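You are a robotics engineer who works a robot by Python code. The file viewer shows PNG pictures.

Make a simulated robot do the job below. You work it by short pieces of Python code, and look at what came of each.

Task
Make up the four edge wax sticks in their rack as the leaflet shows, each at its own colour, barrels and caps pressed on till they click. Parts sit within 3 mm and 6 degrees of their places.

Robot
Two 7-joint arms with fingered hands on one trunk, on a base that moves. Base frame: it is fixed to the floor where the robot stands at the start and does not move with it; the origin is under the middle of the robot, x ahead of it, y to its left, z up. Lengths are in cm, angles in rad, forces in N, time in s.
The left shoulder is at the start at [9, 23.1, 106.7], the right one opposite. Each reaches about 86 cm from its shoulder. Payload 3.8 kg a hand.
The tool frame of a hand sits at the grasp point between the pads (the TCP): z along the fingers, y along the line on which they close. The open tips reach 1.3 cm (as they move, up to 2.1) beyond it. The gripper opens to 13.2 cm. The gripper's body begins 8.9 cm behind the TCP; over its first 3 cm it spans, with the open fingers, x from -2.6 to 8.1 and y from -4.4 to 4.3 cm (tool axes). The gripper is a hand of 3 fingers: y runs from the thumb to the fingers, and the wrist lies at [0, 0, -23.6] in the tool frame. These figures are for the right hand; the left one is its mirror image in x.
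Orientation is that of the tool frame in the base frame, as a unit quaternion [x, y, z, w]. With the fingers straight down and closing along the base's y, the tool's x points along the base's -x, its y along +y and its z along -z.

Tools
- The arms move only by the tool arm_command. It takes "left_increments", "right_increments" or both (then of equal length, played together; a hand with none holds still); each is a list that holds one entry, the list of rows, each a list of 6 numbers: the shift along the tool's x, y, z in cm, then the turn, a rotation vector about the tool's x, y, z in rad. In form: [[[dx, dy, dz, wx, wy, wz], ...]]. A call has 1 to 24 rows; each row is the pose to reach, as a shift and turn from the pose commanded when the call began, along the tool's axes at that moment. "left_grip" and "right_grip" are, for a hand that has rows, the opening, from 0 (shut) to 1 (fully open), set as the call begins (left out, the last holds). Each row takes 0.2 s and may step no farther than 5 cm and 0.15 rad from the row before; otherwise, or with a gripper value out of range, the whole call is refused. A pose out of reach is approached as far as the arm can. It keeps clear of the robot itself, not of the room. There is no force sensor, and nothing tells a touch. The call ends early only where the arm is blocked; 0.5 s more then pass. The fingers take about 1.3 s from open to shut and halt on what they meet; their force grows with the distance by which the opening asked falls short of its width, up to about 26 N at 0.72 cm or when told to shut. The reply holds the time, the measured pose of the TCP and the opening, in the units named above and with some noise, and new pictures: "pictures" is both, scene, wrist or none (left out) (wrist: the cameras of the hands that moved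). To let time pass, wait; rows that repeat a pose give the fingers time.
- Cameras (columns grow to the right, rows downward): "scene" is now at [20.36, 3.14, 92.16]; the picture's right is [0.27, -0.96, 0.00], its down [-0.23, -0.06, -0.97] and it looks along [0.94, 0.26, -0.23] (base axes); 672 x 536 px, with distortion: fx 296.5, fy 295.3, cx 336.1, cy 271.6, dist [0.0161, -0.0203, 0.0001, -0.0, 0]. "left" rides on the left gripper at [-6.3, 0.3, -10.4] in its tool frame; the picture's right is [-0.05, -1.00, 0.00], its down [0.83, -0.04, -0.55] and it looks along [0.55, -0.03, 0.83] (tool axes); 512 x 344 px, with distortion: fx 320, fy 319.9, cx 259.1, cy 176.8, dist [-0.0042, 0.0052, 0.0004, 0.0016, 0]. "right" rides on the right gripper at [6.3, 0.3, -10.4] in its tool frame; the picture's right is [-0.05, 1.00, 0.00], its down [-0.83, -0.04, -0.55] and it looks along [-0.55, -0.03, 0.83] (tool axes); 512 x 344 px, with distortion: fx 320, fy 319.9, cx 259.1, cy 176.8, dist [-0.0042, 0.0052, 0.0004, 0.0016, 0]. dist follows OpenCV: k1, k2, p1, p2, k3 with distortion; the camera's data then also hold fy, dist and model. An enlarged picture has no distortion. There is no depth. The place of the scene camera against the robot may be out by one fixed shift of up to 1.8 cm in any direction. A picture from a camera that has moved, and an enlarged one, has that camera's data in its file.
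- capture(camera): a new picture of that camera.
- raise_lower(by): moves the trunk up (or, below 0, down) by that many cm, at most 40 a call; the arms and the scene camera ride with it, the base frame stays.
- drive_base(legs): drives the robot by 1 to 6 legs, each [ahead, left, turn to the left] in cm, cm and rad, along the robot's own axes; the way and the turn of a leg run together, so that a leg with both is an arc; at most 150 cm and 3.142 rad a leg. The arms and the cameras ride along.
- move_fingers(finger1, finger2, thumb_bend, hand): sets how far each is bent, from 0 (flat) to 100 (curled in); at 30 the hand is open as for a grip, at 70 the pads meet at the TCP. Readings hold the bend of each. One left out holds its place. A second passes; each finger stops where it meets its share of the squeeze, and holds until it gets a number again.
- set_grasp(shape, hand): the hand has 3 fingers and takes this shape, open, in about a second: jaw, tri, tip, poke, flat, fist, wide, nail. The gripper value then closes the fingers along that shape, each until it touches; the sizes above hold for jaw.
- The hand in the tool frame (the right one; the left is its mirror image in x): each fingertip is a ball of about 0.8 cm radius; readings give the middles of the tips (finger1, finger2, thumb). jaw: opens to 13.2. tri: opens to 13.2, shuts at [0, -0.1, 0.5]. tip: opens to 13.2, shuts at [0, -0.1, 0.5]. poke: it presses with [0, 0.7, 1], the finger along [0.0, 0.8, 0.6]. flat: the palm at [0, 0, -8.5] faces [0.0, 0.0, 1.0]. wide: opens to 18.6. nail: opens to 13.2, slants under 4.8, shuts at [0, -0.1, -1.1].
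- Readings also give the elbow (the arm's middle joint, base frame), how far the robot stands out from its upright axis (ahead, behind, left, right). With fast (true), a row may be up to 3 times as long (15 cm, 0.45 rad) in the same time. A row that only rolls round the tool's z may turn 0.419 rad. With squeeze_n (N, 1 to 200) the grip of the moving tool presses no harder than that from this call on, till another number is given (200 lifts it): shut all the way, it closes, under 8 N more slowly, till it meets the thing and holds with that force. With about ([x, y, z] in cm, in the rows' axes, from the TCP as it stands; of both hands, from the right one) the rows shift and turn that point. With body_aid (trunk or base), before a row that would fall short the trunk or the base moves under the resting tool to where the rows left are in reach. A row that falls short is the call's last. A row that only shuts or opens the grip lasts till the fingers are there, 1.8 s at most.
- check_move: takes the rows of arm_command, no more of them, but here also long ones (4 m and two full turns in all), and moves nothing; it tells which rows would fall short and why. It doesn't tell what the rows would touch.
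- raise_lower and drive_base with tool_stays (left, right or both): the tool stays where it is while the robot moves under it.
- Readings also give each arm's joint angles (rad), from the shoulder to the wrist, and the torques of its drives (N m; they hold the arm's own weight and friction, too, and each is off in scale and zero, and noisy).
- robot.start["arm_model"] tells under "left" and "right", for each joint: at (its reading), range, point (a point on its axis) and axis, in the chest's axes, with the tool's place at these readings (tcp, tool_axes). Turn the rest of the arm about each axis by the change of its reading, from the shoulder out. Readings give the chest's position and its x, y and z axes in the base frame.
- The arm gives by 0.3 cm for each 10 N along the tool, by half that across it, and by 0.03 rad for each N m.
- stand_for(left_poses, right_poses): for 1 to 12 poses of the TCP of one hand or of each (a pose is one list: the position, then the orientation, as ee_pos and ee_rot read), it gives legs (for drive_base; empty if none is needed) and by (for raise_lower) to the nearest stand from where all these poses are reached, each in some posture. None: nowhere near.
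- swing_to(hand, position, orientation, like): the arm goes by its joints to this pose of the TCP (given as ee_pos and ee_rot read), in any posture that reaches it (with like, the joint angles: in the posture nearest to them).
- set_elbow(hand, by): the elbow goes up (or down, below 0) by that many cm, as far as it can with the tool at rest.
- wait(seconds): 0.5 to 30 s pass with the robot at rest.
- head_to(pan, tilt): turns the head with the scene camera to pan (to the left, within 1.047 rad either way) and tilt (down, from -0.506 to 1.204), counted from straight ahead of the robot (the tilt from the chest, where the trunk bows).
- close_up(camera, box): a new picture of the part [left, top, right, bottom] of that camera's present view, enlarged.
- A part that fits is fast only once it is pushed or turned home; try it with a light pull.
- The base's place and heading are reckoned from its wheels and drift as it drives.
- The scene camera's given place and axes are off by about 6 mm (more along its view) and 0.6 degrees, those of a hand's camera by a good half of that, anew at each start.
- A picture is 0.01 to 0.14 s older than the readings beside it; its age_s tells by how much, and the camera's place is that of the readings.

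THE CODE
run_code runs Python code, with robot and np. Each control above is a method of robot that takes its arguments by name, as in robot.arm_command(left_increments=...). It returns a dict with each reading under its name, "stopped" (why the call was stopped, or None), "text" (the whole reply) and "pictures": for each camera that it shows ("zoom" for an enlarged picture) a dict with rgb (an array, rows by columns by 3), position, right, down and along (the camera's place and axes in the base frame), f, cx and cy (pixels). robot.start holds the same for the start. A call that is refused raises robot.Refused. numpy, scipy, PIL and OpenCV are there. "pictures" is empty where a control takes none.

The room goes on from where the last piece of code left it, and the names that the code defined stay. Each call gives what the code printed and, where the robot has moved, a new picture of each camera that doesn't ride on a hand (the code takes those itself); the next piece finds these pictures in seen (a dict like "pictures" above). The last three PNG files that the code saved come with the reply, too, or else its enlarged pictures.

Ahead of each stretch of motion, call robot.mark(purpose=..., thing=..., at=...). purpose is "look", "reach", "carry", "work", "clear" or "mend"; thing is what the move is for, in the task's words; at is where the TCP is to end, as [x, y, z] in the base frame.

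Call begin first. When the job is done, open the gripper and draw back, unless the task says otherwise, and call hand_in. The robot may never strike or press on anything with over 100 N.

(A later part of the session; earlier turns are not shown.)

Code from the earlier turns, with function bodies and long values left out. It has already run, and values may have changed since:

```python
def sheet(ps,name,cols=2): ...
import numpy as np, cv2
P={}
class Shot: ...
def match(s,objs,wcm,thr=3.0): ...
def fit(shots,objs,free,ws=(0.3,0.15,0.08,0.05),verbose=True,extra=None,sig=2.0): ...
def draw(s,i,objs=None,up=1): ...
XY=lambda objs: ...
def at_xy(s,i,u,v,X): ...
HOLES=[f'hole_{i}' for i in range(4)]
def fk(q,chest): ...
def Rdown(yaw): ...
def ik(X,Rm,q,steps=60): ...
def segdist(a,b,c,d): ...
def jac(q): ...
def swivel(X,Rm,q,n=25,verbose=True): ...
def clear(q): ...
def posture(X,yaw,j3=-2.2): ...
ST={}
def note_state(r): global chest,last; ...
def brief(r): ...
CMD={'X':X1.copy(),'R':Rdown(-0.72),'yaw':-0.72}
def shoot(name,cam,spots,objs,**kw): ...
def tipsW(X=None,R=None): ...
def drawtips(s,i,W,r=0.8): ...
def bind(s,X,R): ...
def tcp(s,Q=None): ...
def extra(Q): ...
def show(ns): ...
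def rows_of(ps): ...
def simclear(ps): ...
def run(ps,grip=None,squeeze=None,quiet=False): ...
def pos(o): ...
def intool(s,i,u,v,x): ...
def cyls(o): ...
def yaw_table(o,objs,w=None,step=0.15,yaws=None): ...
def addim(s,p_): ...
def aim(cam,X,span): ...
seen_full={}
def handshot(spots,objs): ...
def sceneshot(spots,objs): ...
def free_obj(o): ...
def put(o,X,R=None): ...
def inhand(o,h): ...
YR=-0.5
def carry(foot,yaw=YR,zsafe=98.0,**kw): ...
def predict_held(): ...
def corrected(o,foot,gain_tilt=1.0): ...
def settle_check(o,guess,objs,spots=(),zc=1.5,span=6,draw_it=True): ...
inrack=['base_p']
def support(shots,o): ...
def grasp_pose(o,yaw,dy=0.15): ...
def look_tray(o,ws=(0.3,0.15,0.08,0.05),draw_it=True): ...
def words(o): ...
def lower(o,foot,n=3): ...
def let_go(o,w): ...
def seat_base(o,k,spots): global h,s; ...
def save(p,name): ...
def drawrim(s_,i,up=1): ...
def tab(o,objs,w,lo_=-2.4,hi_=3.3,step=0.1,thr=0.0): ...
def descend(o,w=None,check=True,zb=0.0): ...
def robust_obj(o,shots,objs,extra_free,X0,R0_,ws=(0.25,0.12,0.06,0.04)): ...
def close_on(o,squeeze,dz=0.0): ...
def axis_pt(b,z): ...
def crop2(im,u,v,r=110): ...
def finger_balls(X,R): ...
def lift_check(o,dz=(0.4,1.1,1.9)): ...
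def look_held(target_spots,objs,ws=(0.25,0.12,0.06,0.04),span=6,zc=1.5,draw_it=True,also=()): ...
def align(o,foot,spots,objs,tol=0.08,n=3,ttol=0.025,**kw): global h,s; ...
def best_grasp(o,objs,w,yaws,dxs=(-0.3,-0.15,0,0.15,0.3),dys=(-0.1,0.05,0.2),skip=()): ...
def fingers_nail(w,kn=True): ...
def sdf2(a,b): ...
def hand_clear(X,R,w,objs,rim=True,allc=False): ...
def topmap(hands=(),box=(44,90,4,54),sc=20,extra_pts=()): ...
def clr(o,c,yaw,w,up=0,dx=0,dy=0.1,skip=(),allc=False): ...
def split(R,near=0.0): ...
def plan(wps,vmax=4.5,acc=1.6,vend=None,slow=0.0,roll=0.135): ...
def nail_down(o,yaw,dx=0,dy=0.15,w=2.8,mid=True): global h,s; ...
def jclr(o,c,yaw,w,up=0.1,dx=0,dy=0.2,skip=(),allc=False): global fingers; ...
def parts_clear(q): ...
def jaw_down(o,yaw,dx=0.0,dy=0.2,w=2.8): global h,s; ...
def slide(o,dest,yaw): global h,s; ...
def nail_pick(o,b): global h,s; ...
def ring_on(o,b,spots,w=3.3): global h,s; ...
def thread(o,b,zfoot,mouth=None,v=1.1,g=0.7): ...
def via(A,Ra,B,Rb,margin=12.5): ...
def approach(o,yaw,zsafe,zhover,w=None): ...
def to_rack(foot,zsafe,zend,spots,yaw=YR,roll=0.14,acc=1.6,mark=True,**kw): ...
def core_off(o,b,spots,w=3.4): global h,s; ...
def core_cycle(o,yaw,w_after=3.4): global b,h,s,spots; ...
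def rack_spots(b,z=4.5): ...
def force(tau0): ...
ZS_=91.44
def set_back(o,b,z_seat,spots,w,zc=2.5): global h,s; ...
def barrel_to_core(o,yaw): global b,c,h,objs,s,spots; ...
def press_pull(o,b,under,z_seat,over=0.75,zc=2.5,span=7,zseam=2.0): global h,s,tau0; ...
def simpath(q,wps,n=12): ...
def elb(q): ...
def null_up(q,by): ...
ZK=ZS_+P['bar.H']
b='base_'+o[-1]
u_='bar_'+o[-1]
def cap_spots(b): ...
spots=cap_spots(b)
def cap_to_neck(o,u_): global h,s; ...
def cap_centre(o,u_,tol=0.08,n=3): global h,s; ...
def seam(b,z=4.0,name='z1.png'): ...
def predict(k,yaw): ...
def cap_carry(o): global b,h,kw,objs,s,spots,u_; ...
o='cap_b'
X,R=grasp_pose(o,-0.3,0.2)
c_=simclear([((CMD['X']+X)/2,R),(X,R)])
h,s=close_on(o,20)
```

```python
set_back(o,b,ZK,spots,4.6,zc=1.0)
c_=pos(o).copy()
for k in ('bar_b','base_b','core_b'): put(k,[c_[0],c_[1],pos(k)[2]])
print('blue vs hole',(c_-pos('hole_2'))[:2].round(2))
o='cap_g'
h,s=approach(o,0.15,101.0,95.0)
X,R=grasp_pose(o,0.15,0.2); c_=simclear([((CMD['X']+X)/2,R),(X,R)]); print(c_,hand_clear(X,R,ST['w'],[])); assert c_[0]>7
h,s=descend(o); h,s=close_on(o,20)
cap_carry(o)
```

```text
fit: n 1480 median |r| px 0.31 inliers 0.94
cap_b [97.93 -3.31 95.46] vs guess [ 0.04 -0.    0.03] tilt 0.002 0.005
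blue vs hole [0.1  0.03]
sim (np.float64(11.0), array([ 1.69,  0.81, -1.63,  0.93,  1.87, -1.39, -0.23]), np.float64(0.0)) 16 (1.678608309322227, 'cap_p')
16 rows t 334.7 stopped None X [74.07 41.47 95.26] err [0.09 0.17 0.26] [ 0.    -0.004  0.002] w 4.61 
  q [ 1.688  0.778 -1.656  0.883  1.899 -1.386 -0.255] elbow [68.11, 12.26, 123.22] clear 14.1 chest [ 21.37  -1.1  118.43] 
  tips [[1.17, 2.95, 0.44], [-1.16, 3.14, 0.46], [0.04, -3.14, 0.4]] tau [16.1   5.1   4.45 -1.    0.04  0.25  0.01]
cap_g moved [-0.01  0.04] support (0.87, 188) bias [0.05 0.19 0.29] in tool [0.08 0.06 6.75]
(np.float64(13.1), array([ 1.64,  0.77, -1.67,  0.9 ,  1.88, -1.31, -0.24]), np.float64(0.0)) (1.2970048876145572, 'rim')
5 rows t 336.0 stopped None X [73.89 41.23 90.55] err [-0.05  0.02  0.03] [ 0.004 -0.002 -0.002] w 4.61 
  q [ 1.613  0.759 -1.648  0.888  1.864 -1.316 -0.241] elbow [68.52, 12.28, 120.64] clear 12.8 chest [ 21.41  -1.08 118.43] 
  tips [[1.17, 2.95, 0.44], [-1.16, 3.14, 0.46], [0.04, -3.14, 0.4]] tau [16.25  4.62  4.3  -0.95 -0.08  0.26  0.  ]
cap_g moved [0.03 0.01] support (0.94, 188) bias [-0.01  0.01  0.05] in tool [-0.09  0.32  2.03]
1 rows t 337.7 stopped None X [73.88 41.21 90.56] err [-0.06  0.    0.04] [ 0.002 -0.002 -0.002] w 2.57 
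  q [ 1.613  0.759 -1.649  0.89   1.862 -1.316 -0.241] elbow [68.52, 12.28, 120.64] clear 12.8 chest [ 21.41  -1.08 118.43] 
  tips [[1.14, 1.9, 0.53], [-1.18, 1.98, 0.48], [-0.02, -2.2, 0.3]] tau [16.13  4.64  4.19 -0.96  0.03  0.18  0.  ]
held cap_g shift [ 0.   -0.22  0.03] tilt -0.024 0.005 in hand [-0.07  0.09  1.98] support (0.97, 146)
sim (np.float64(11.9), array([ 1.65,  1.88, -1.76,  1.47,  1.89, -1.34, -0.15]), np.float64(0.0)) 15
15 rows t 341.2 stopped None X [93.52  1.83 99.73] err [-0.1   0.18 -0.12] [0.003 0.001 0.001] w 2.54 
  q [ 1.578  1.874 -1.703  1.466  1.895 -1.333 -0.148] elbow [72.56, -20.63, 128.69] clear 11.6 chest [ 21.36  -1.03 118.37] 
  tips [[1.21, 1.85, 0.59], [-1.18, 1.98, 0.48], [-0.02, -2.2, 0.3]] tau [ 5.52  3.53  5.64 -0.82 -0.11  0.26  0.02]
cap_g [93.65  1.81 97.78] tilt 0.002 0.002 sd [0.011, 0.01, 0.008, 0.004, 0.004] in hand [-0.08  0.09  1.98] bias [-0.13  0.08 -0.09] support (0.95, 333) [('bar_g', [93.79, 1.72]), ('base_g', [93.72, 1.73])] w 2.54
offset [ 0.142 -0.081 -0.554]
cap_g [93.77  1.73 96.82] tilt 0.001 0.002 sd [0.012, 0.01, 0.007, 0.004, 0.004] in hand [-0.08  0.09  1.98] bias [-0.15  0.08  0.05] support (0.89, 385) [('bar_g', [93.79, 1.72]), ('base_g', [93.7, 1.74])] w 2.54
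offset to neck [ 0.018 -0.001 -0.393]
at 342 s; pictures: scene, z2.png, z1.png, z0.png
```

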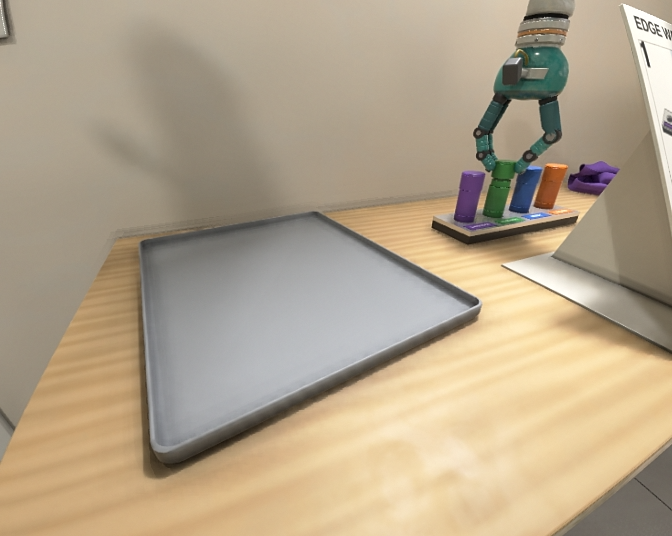

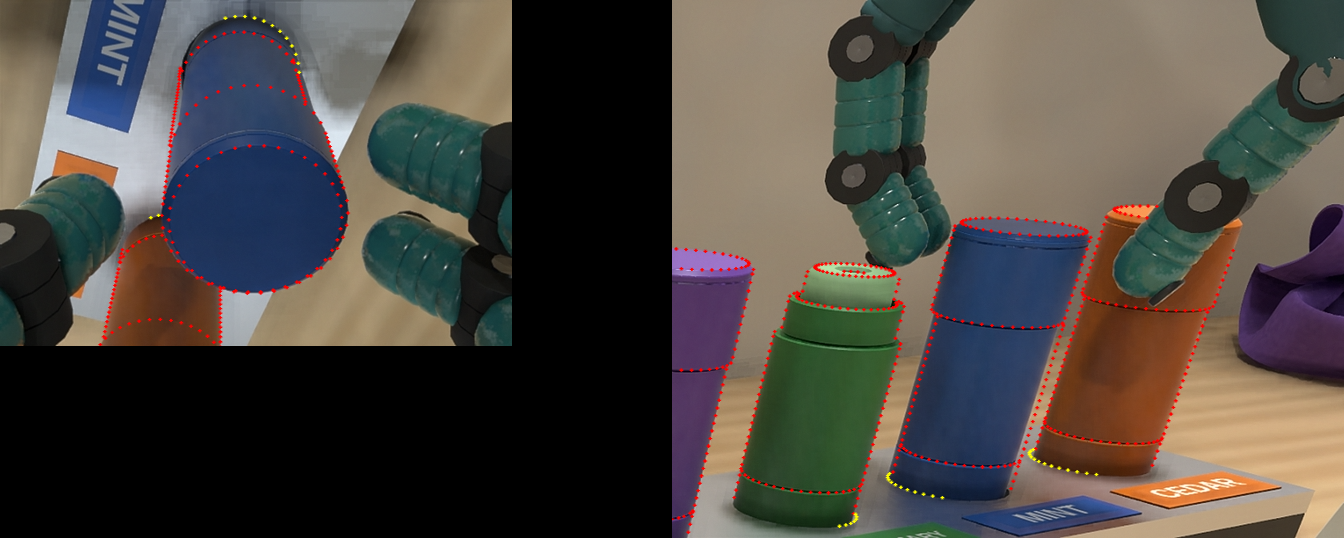

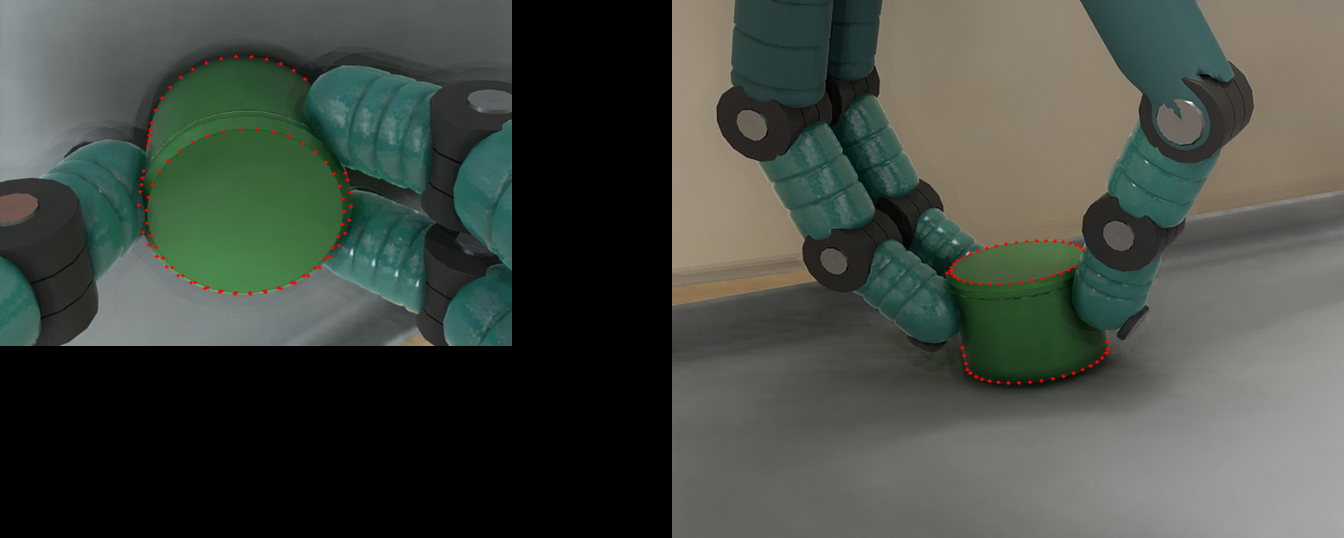

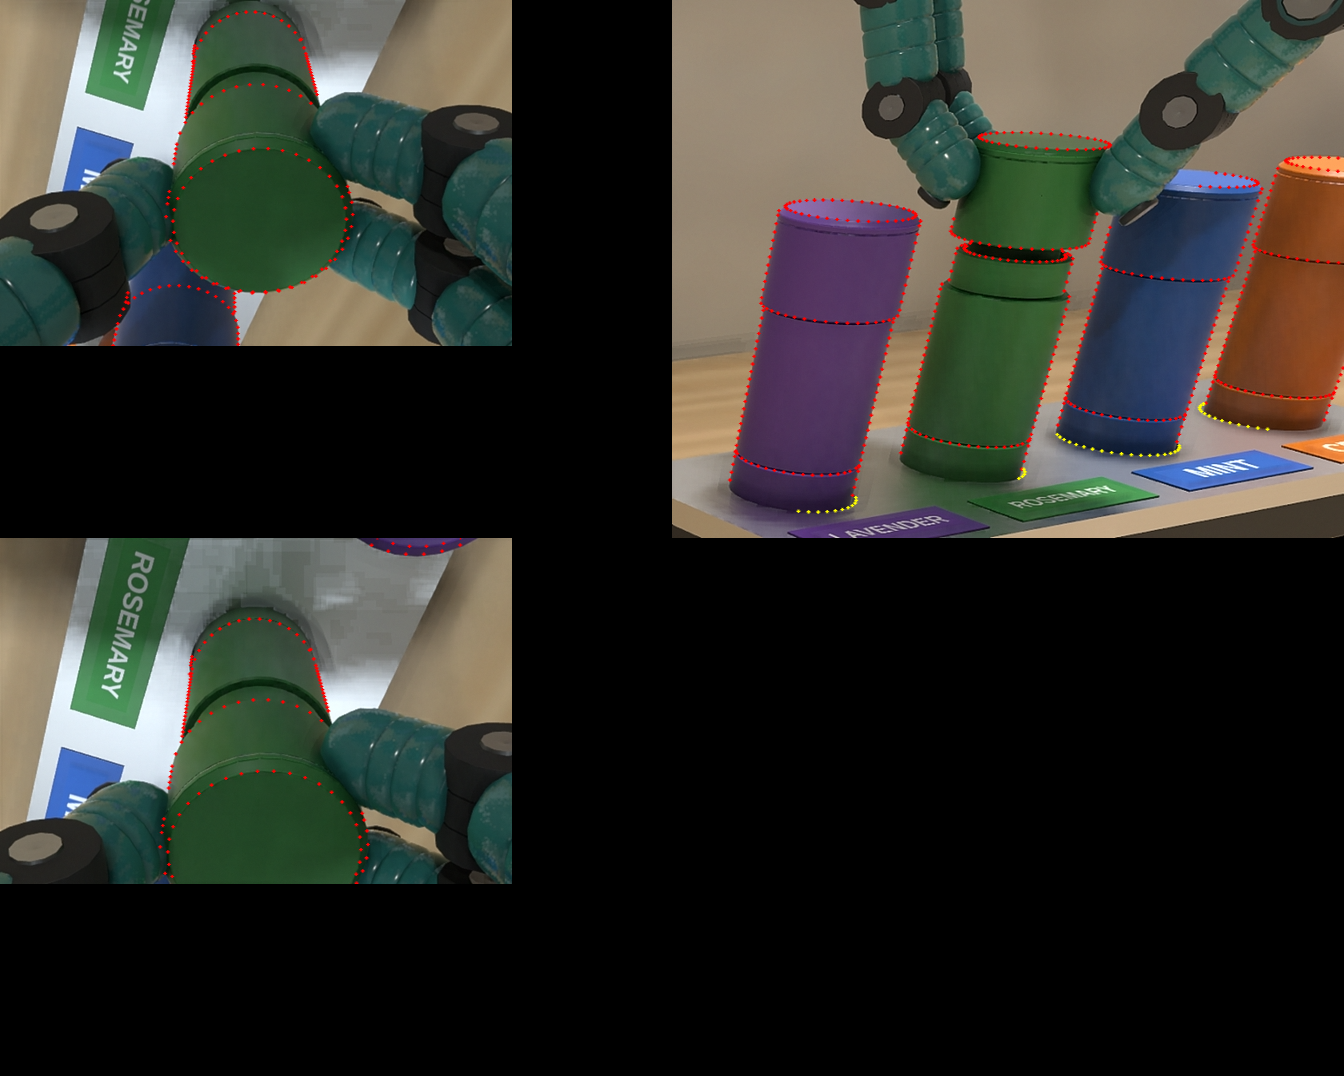

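```python
press_pull(o,b,u_,ZK,over=0.8,zc=1.0,span=7,zseam=4.3)
```

```text
cap_g [93.8   1.74 95.42] tilt 0.001 0.006 sd [0.013, 0.011, 0.007, 0.004, 0.004] in hand [-0.08  0.05  1.85] bias [-0.13  0.12  0.71] support (0.87, 390) [] w 2.62
pressed: force [-1.2 -1.  15.9] offset to seat [-0.01  -0.013  0.011] [np.float64(10.1), np.float64(21.2), np.float64(18.6)]
cap_g [93.89  1.63 95.75] tilt 0.007 0.003 sd [0.015, 0.011, 0.007, 0.005, 0.004] in hand [-0.11  0.06  1.98] bias [-0.06  0.02  0.06] support (0.89, 320) [] w 2.58
pulled: force [ 0.   0.5 -1.1] rise 0.32
at 345 s; pictures: scene, z0.png, z1.png
```

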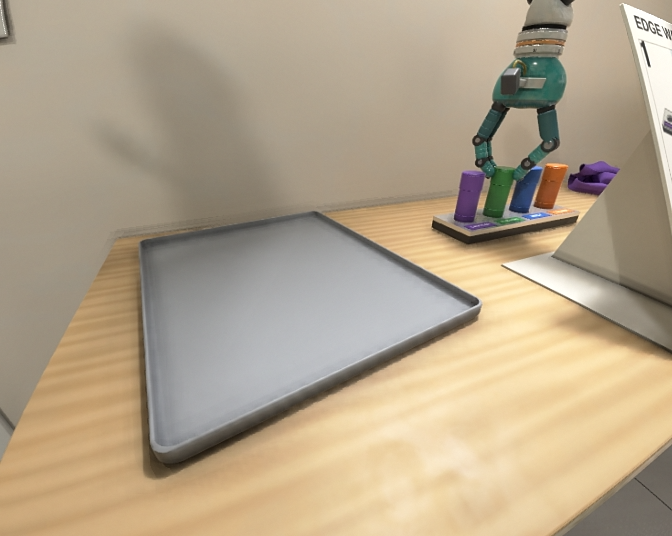

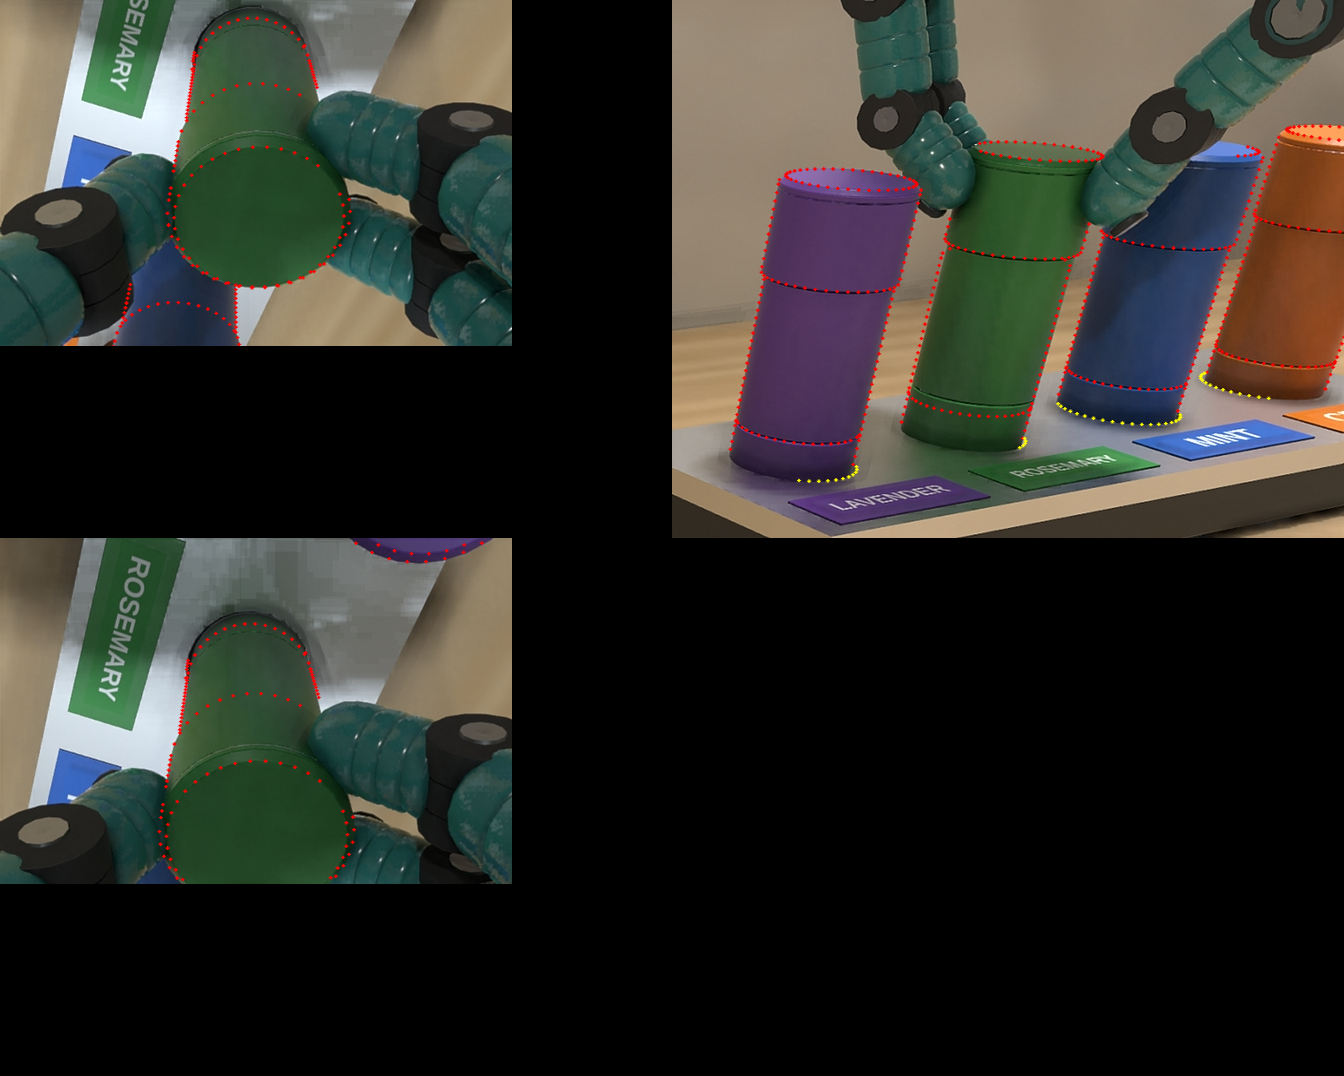

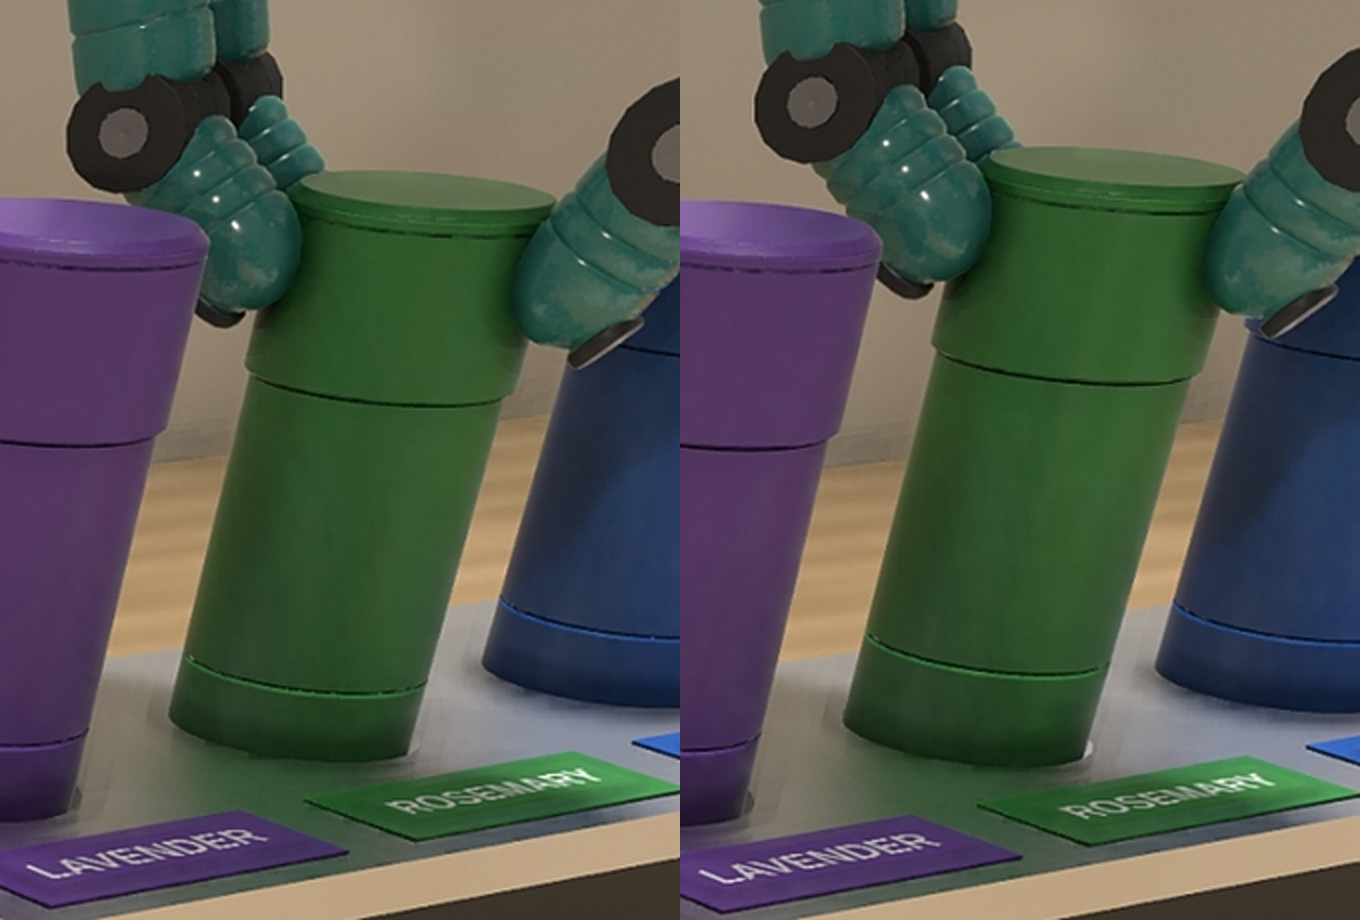

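```python
set_back(o,b,ZK,spots,4.6,zc=1.0)
c_=pos(o).copy()
for k in ('bar_g','base_g','core_g'): put(k,[c_[0],c_[1],pos(k)[2]])
R=Rdown(YR); A=np.r_[CMD['X'][:2],105.0]; E=np.array([87.0,10.0,112.0])
ps=plan([(A,R,3.0),(E,R)])
c=simclear(ps); room=min(hand_clear(x,r_,w_,[k for k in inrack if k[-1]!='g'],rim=False) for x,r_ in [(CMD['X'],CMD['R'])]+ps for w_ in (4.6,8,13.2))
print(c,len(ps),room); assert c[0]>8 and c[2]<1e-3 and room[0]>0.8
robot.mark(purpose='clear',thing='the four edge wax sticks in their rack',at=[float(v) for v in E])
run(ps,grip=1.0)
```

```text
fit: n 1591 median |r| px 0.29 inliers 0.96
cap_g [93.94  1.68 95.46] vs guess [0.05 0.05 0.03] tilt 0.002 0.005
(np.float64(10.9), array([ 1.81,  1.76, -1.49,  1.51,  1.87, -1.73,  0.13]), np.float64(0.0)) 8 (2.2829854536514853, 'cap_p')
8 rows t 348.5 stopped None X [ 86.96   9.99 112.  ] err [-0.04 -0.01  0.  ] [ 0.001 -0.004 -0.001] w 13.14 
  q [ 1.82   1.749 -1.543  1.51   1.873 -1.703  0.134] elbow [73.64, -16.57, 130.7] clear 16.1 chest [ 21.22  -1.15 118.4 ] 
  tips [[1.21, 7.47, 0.49], [-1.19, 7.38, 0.57], [-0.05, -7.51, 0.43]] tau [ 7.28  1.14  6.01 -0.75  0.09  0.28 -0.02]
at 349 s; pictures: scene, z0.png, z2.png
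```

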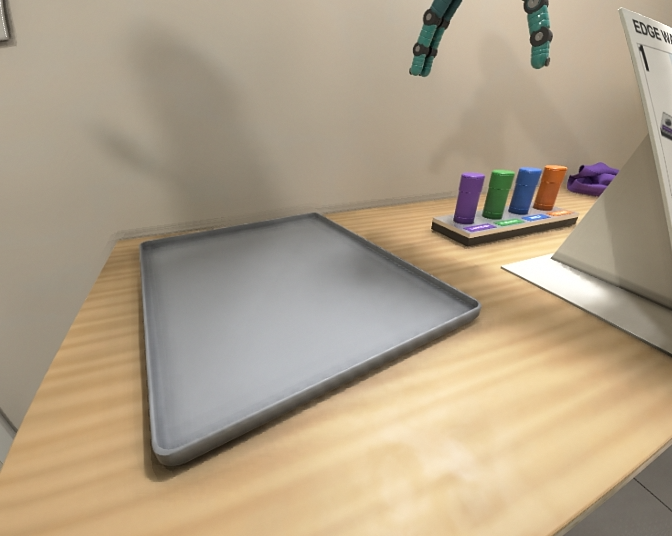

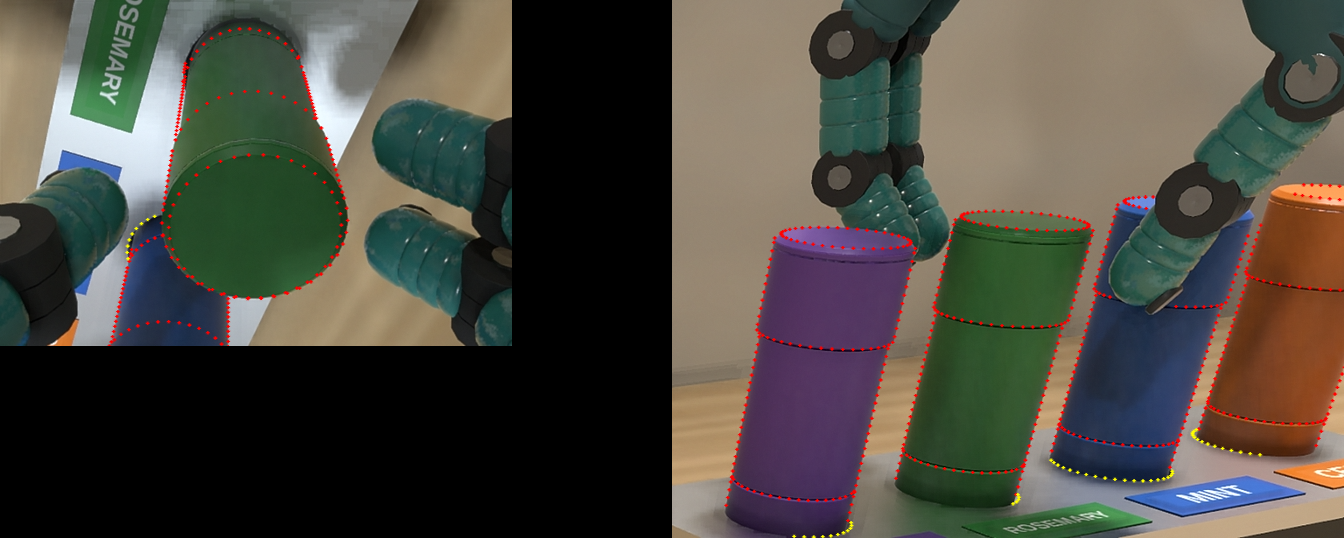

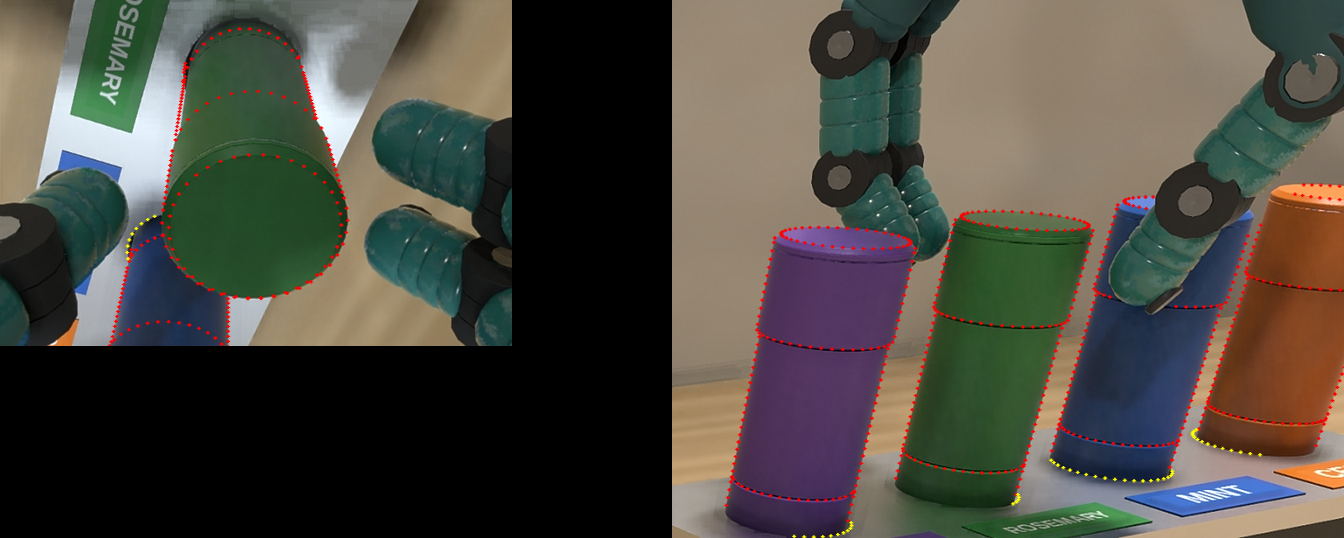

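```python
objs=inrack+HOLES
mid=(pos('hole_1')+pos('hole_2'))/2+[0,0,3.5]
h=handshot([(axis_pt('base_p',4),10),(axis_pt('base_g',4),12),(axis_pt('base_b',4),12)],objs); s=sceneshot([(mid,15),(axis_pt('base_p',4),10),(axis_pt('base_o',4),10)],objs)
fit([h],objs,h.names()[:3],ws=(0.3,0.15,0.08),verbose=False)
fo=sum([free_obj(k) for k in ['cap_p','cap_g','cap_b','cap_o','bar_p','bar_g','bar_b','bar_o']],[])
fit([h,s],objs,h.names()+s.names(),ws=(0.2,0.1,0.05),verbose=False)
sd,M=fit([h,s],objs,fo,ws=(0.1,0.05,0.04))
for i,k in enumerate('pgbo'):
    hh=pos('hole_%d'%i)
    for t_,z_ in (('bar_',ZS_),('cap_',ZK)):
        n=t_+k; print(n,'xy off mm',((pos(n)-hh)[:2]*10).round(1),'z off mm',round((pos(n)[2]-z_)*10,1),'tilt deg',round(np.degrees(np.hypot(P[n+'.ax'],P[n+'.ay'])),1))
seen_full['scene']=dict(robot.capture(camera='scene')['pictures']['scene'])
a=aim('scene',mid,17); save(cv2.resize(a['rgb'],None,fx=2,fy=2,interpolation=cv2.INTER_CUBIC),'z1.png')
rr=robot.capture(camera='right')['pictures']['right']; save(cv2.resize(rr['rgb'],None,fx=2,fy=2,interpolation=cv2.INTER_CUBIC),'z2.png')
sheet([draw(h,0),draw(s,0)],'z0.png')
```

```text
fit: n 2204 median |r| px 0.19 inliers 0.97
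bar_p xy off mm [-0.2  0.7] z off mm -0.4 tilt deg 1.4
cap_p xy off mm [0.3 0.7] z off mm 0.3 tilt deg 0.2
bar_g xy off mm [-0.1  0.6] z off mm -0.5 tilt deg 2.6
cap_g xy off mm [1.  0.3] z off mm 0.3 tilt deg 0.1
bar_b xy off mm [0.7 0.3] z off mm -0.4 tilt deg 1.1
cap_b xy off mm [1.1 0.3] z off mm 0.3 tilt deg 0.0
bar_o xy off mm [-0.  -0.8] z off mm -0.4 tilt deg 0.8
cap_o xy off mm [ 0.  -0.9] z off mm 0.3 tilt deg 0.1
at 349 s; pictures: z1.png, z2.png, z0.png
```

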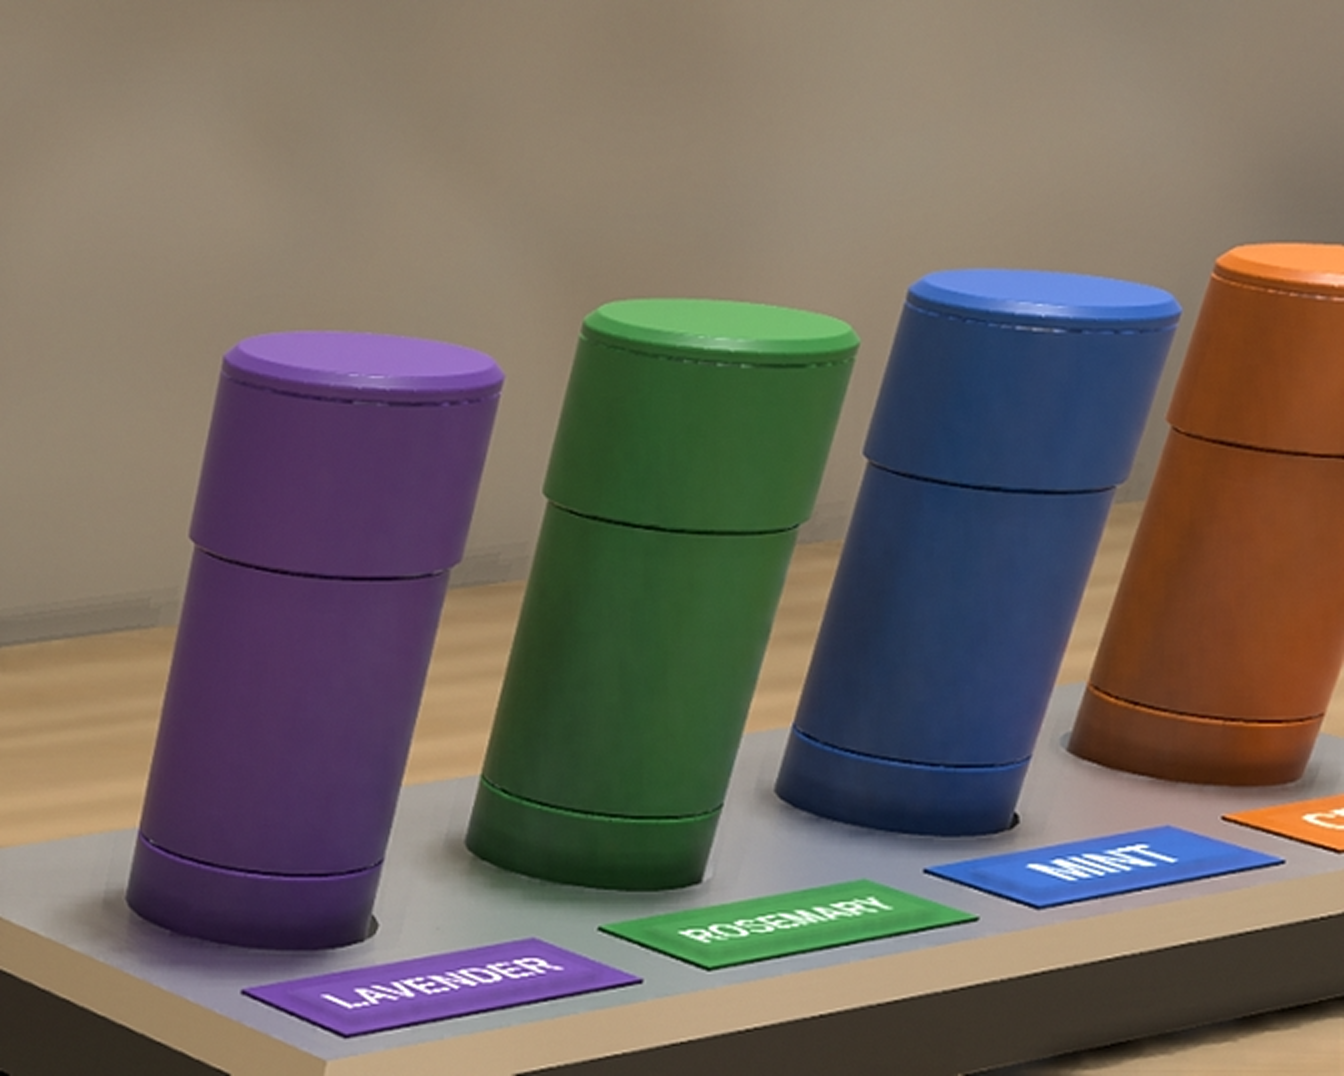

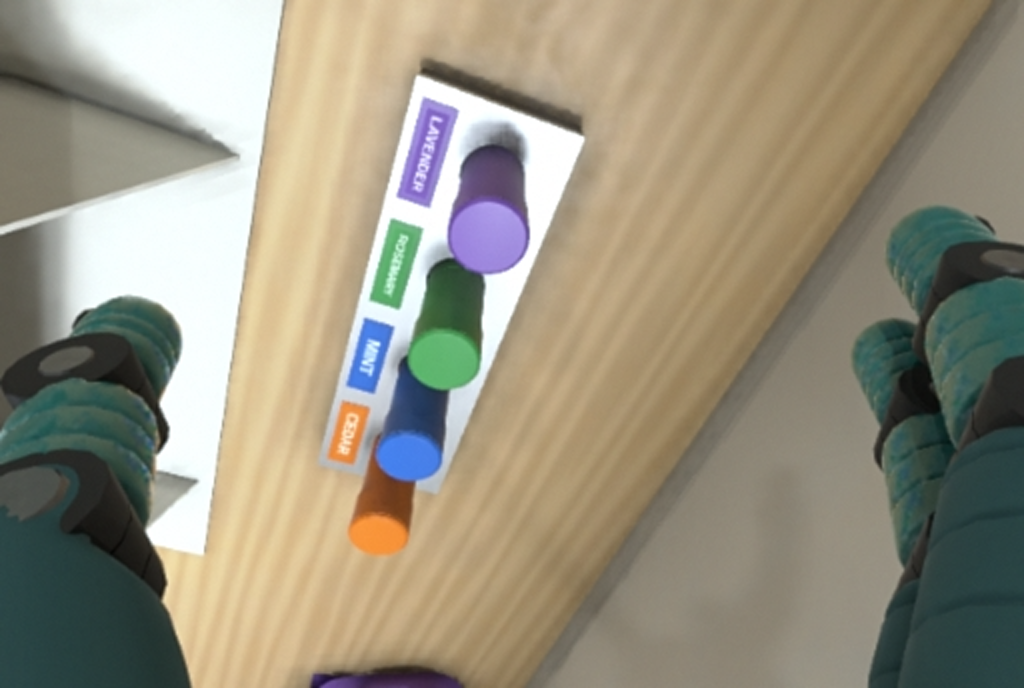

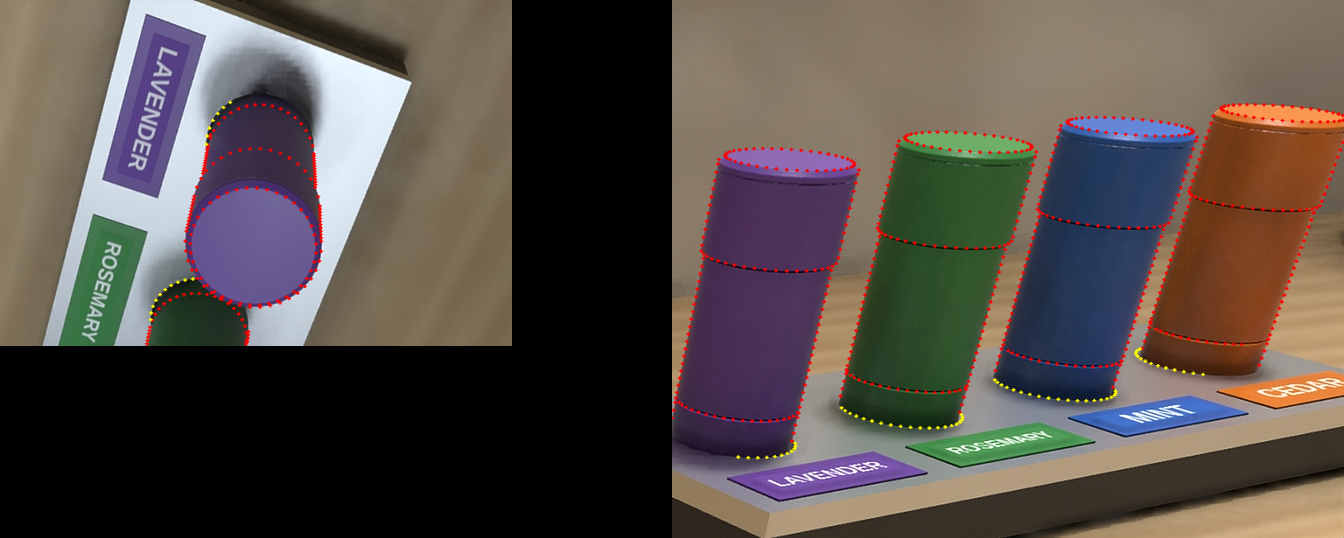

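Request:
hand_in()

```text
Handed in.
```

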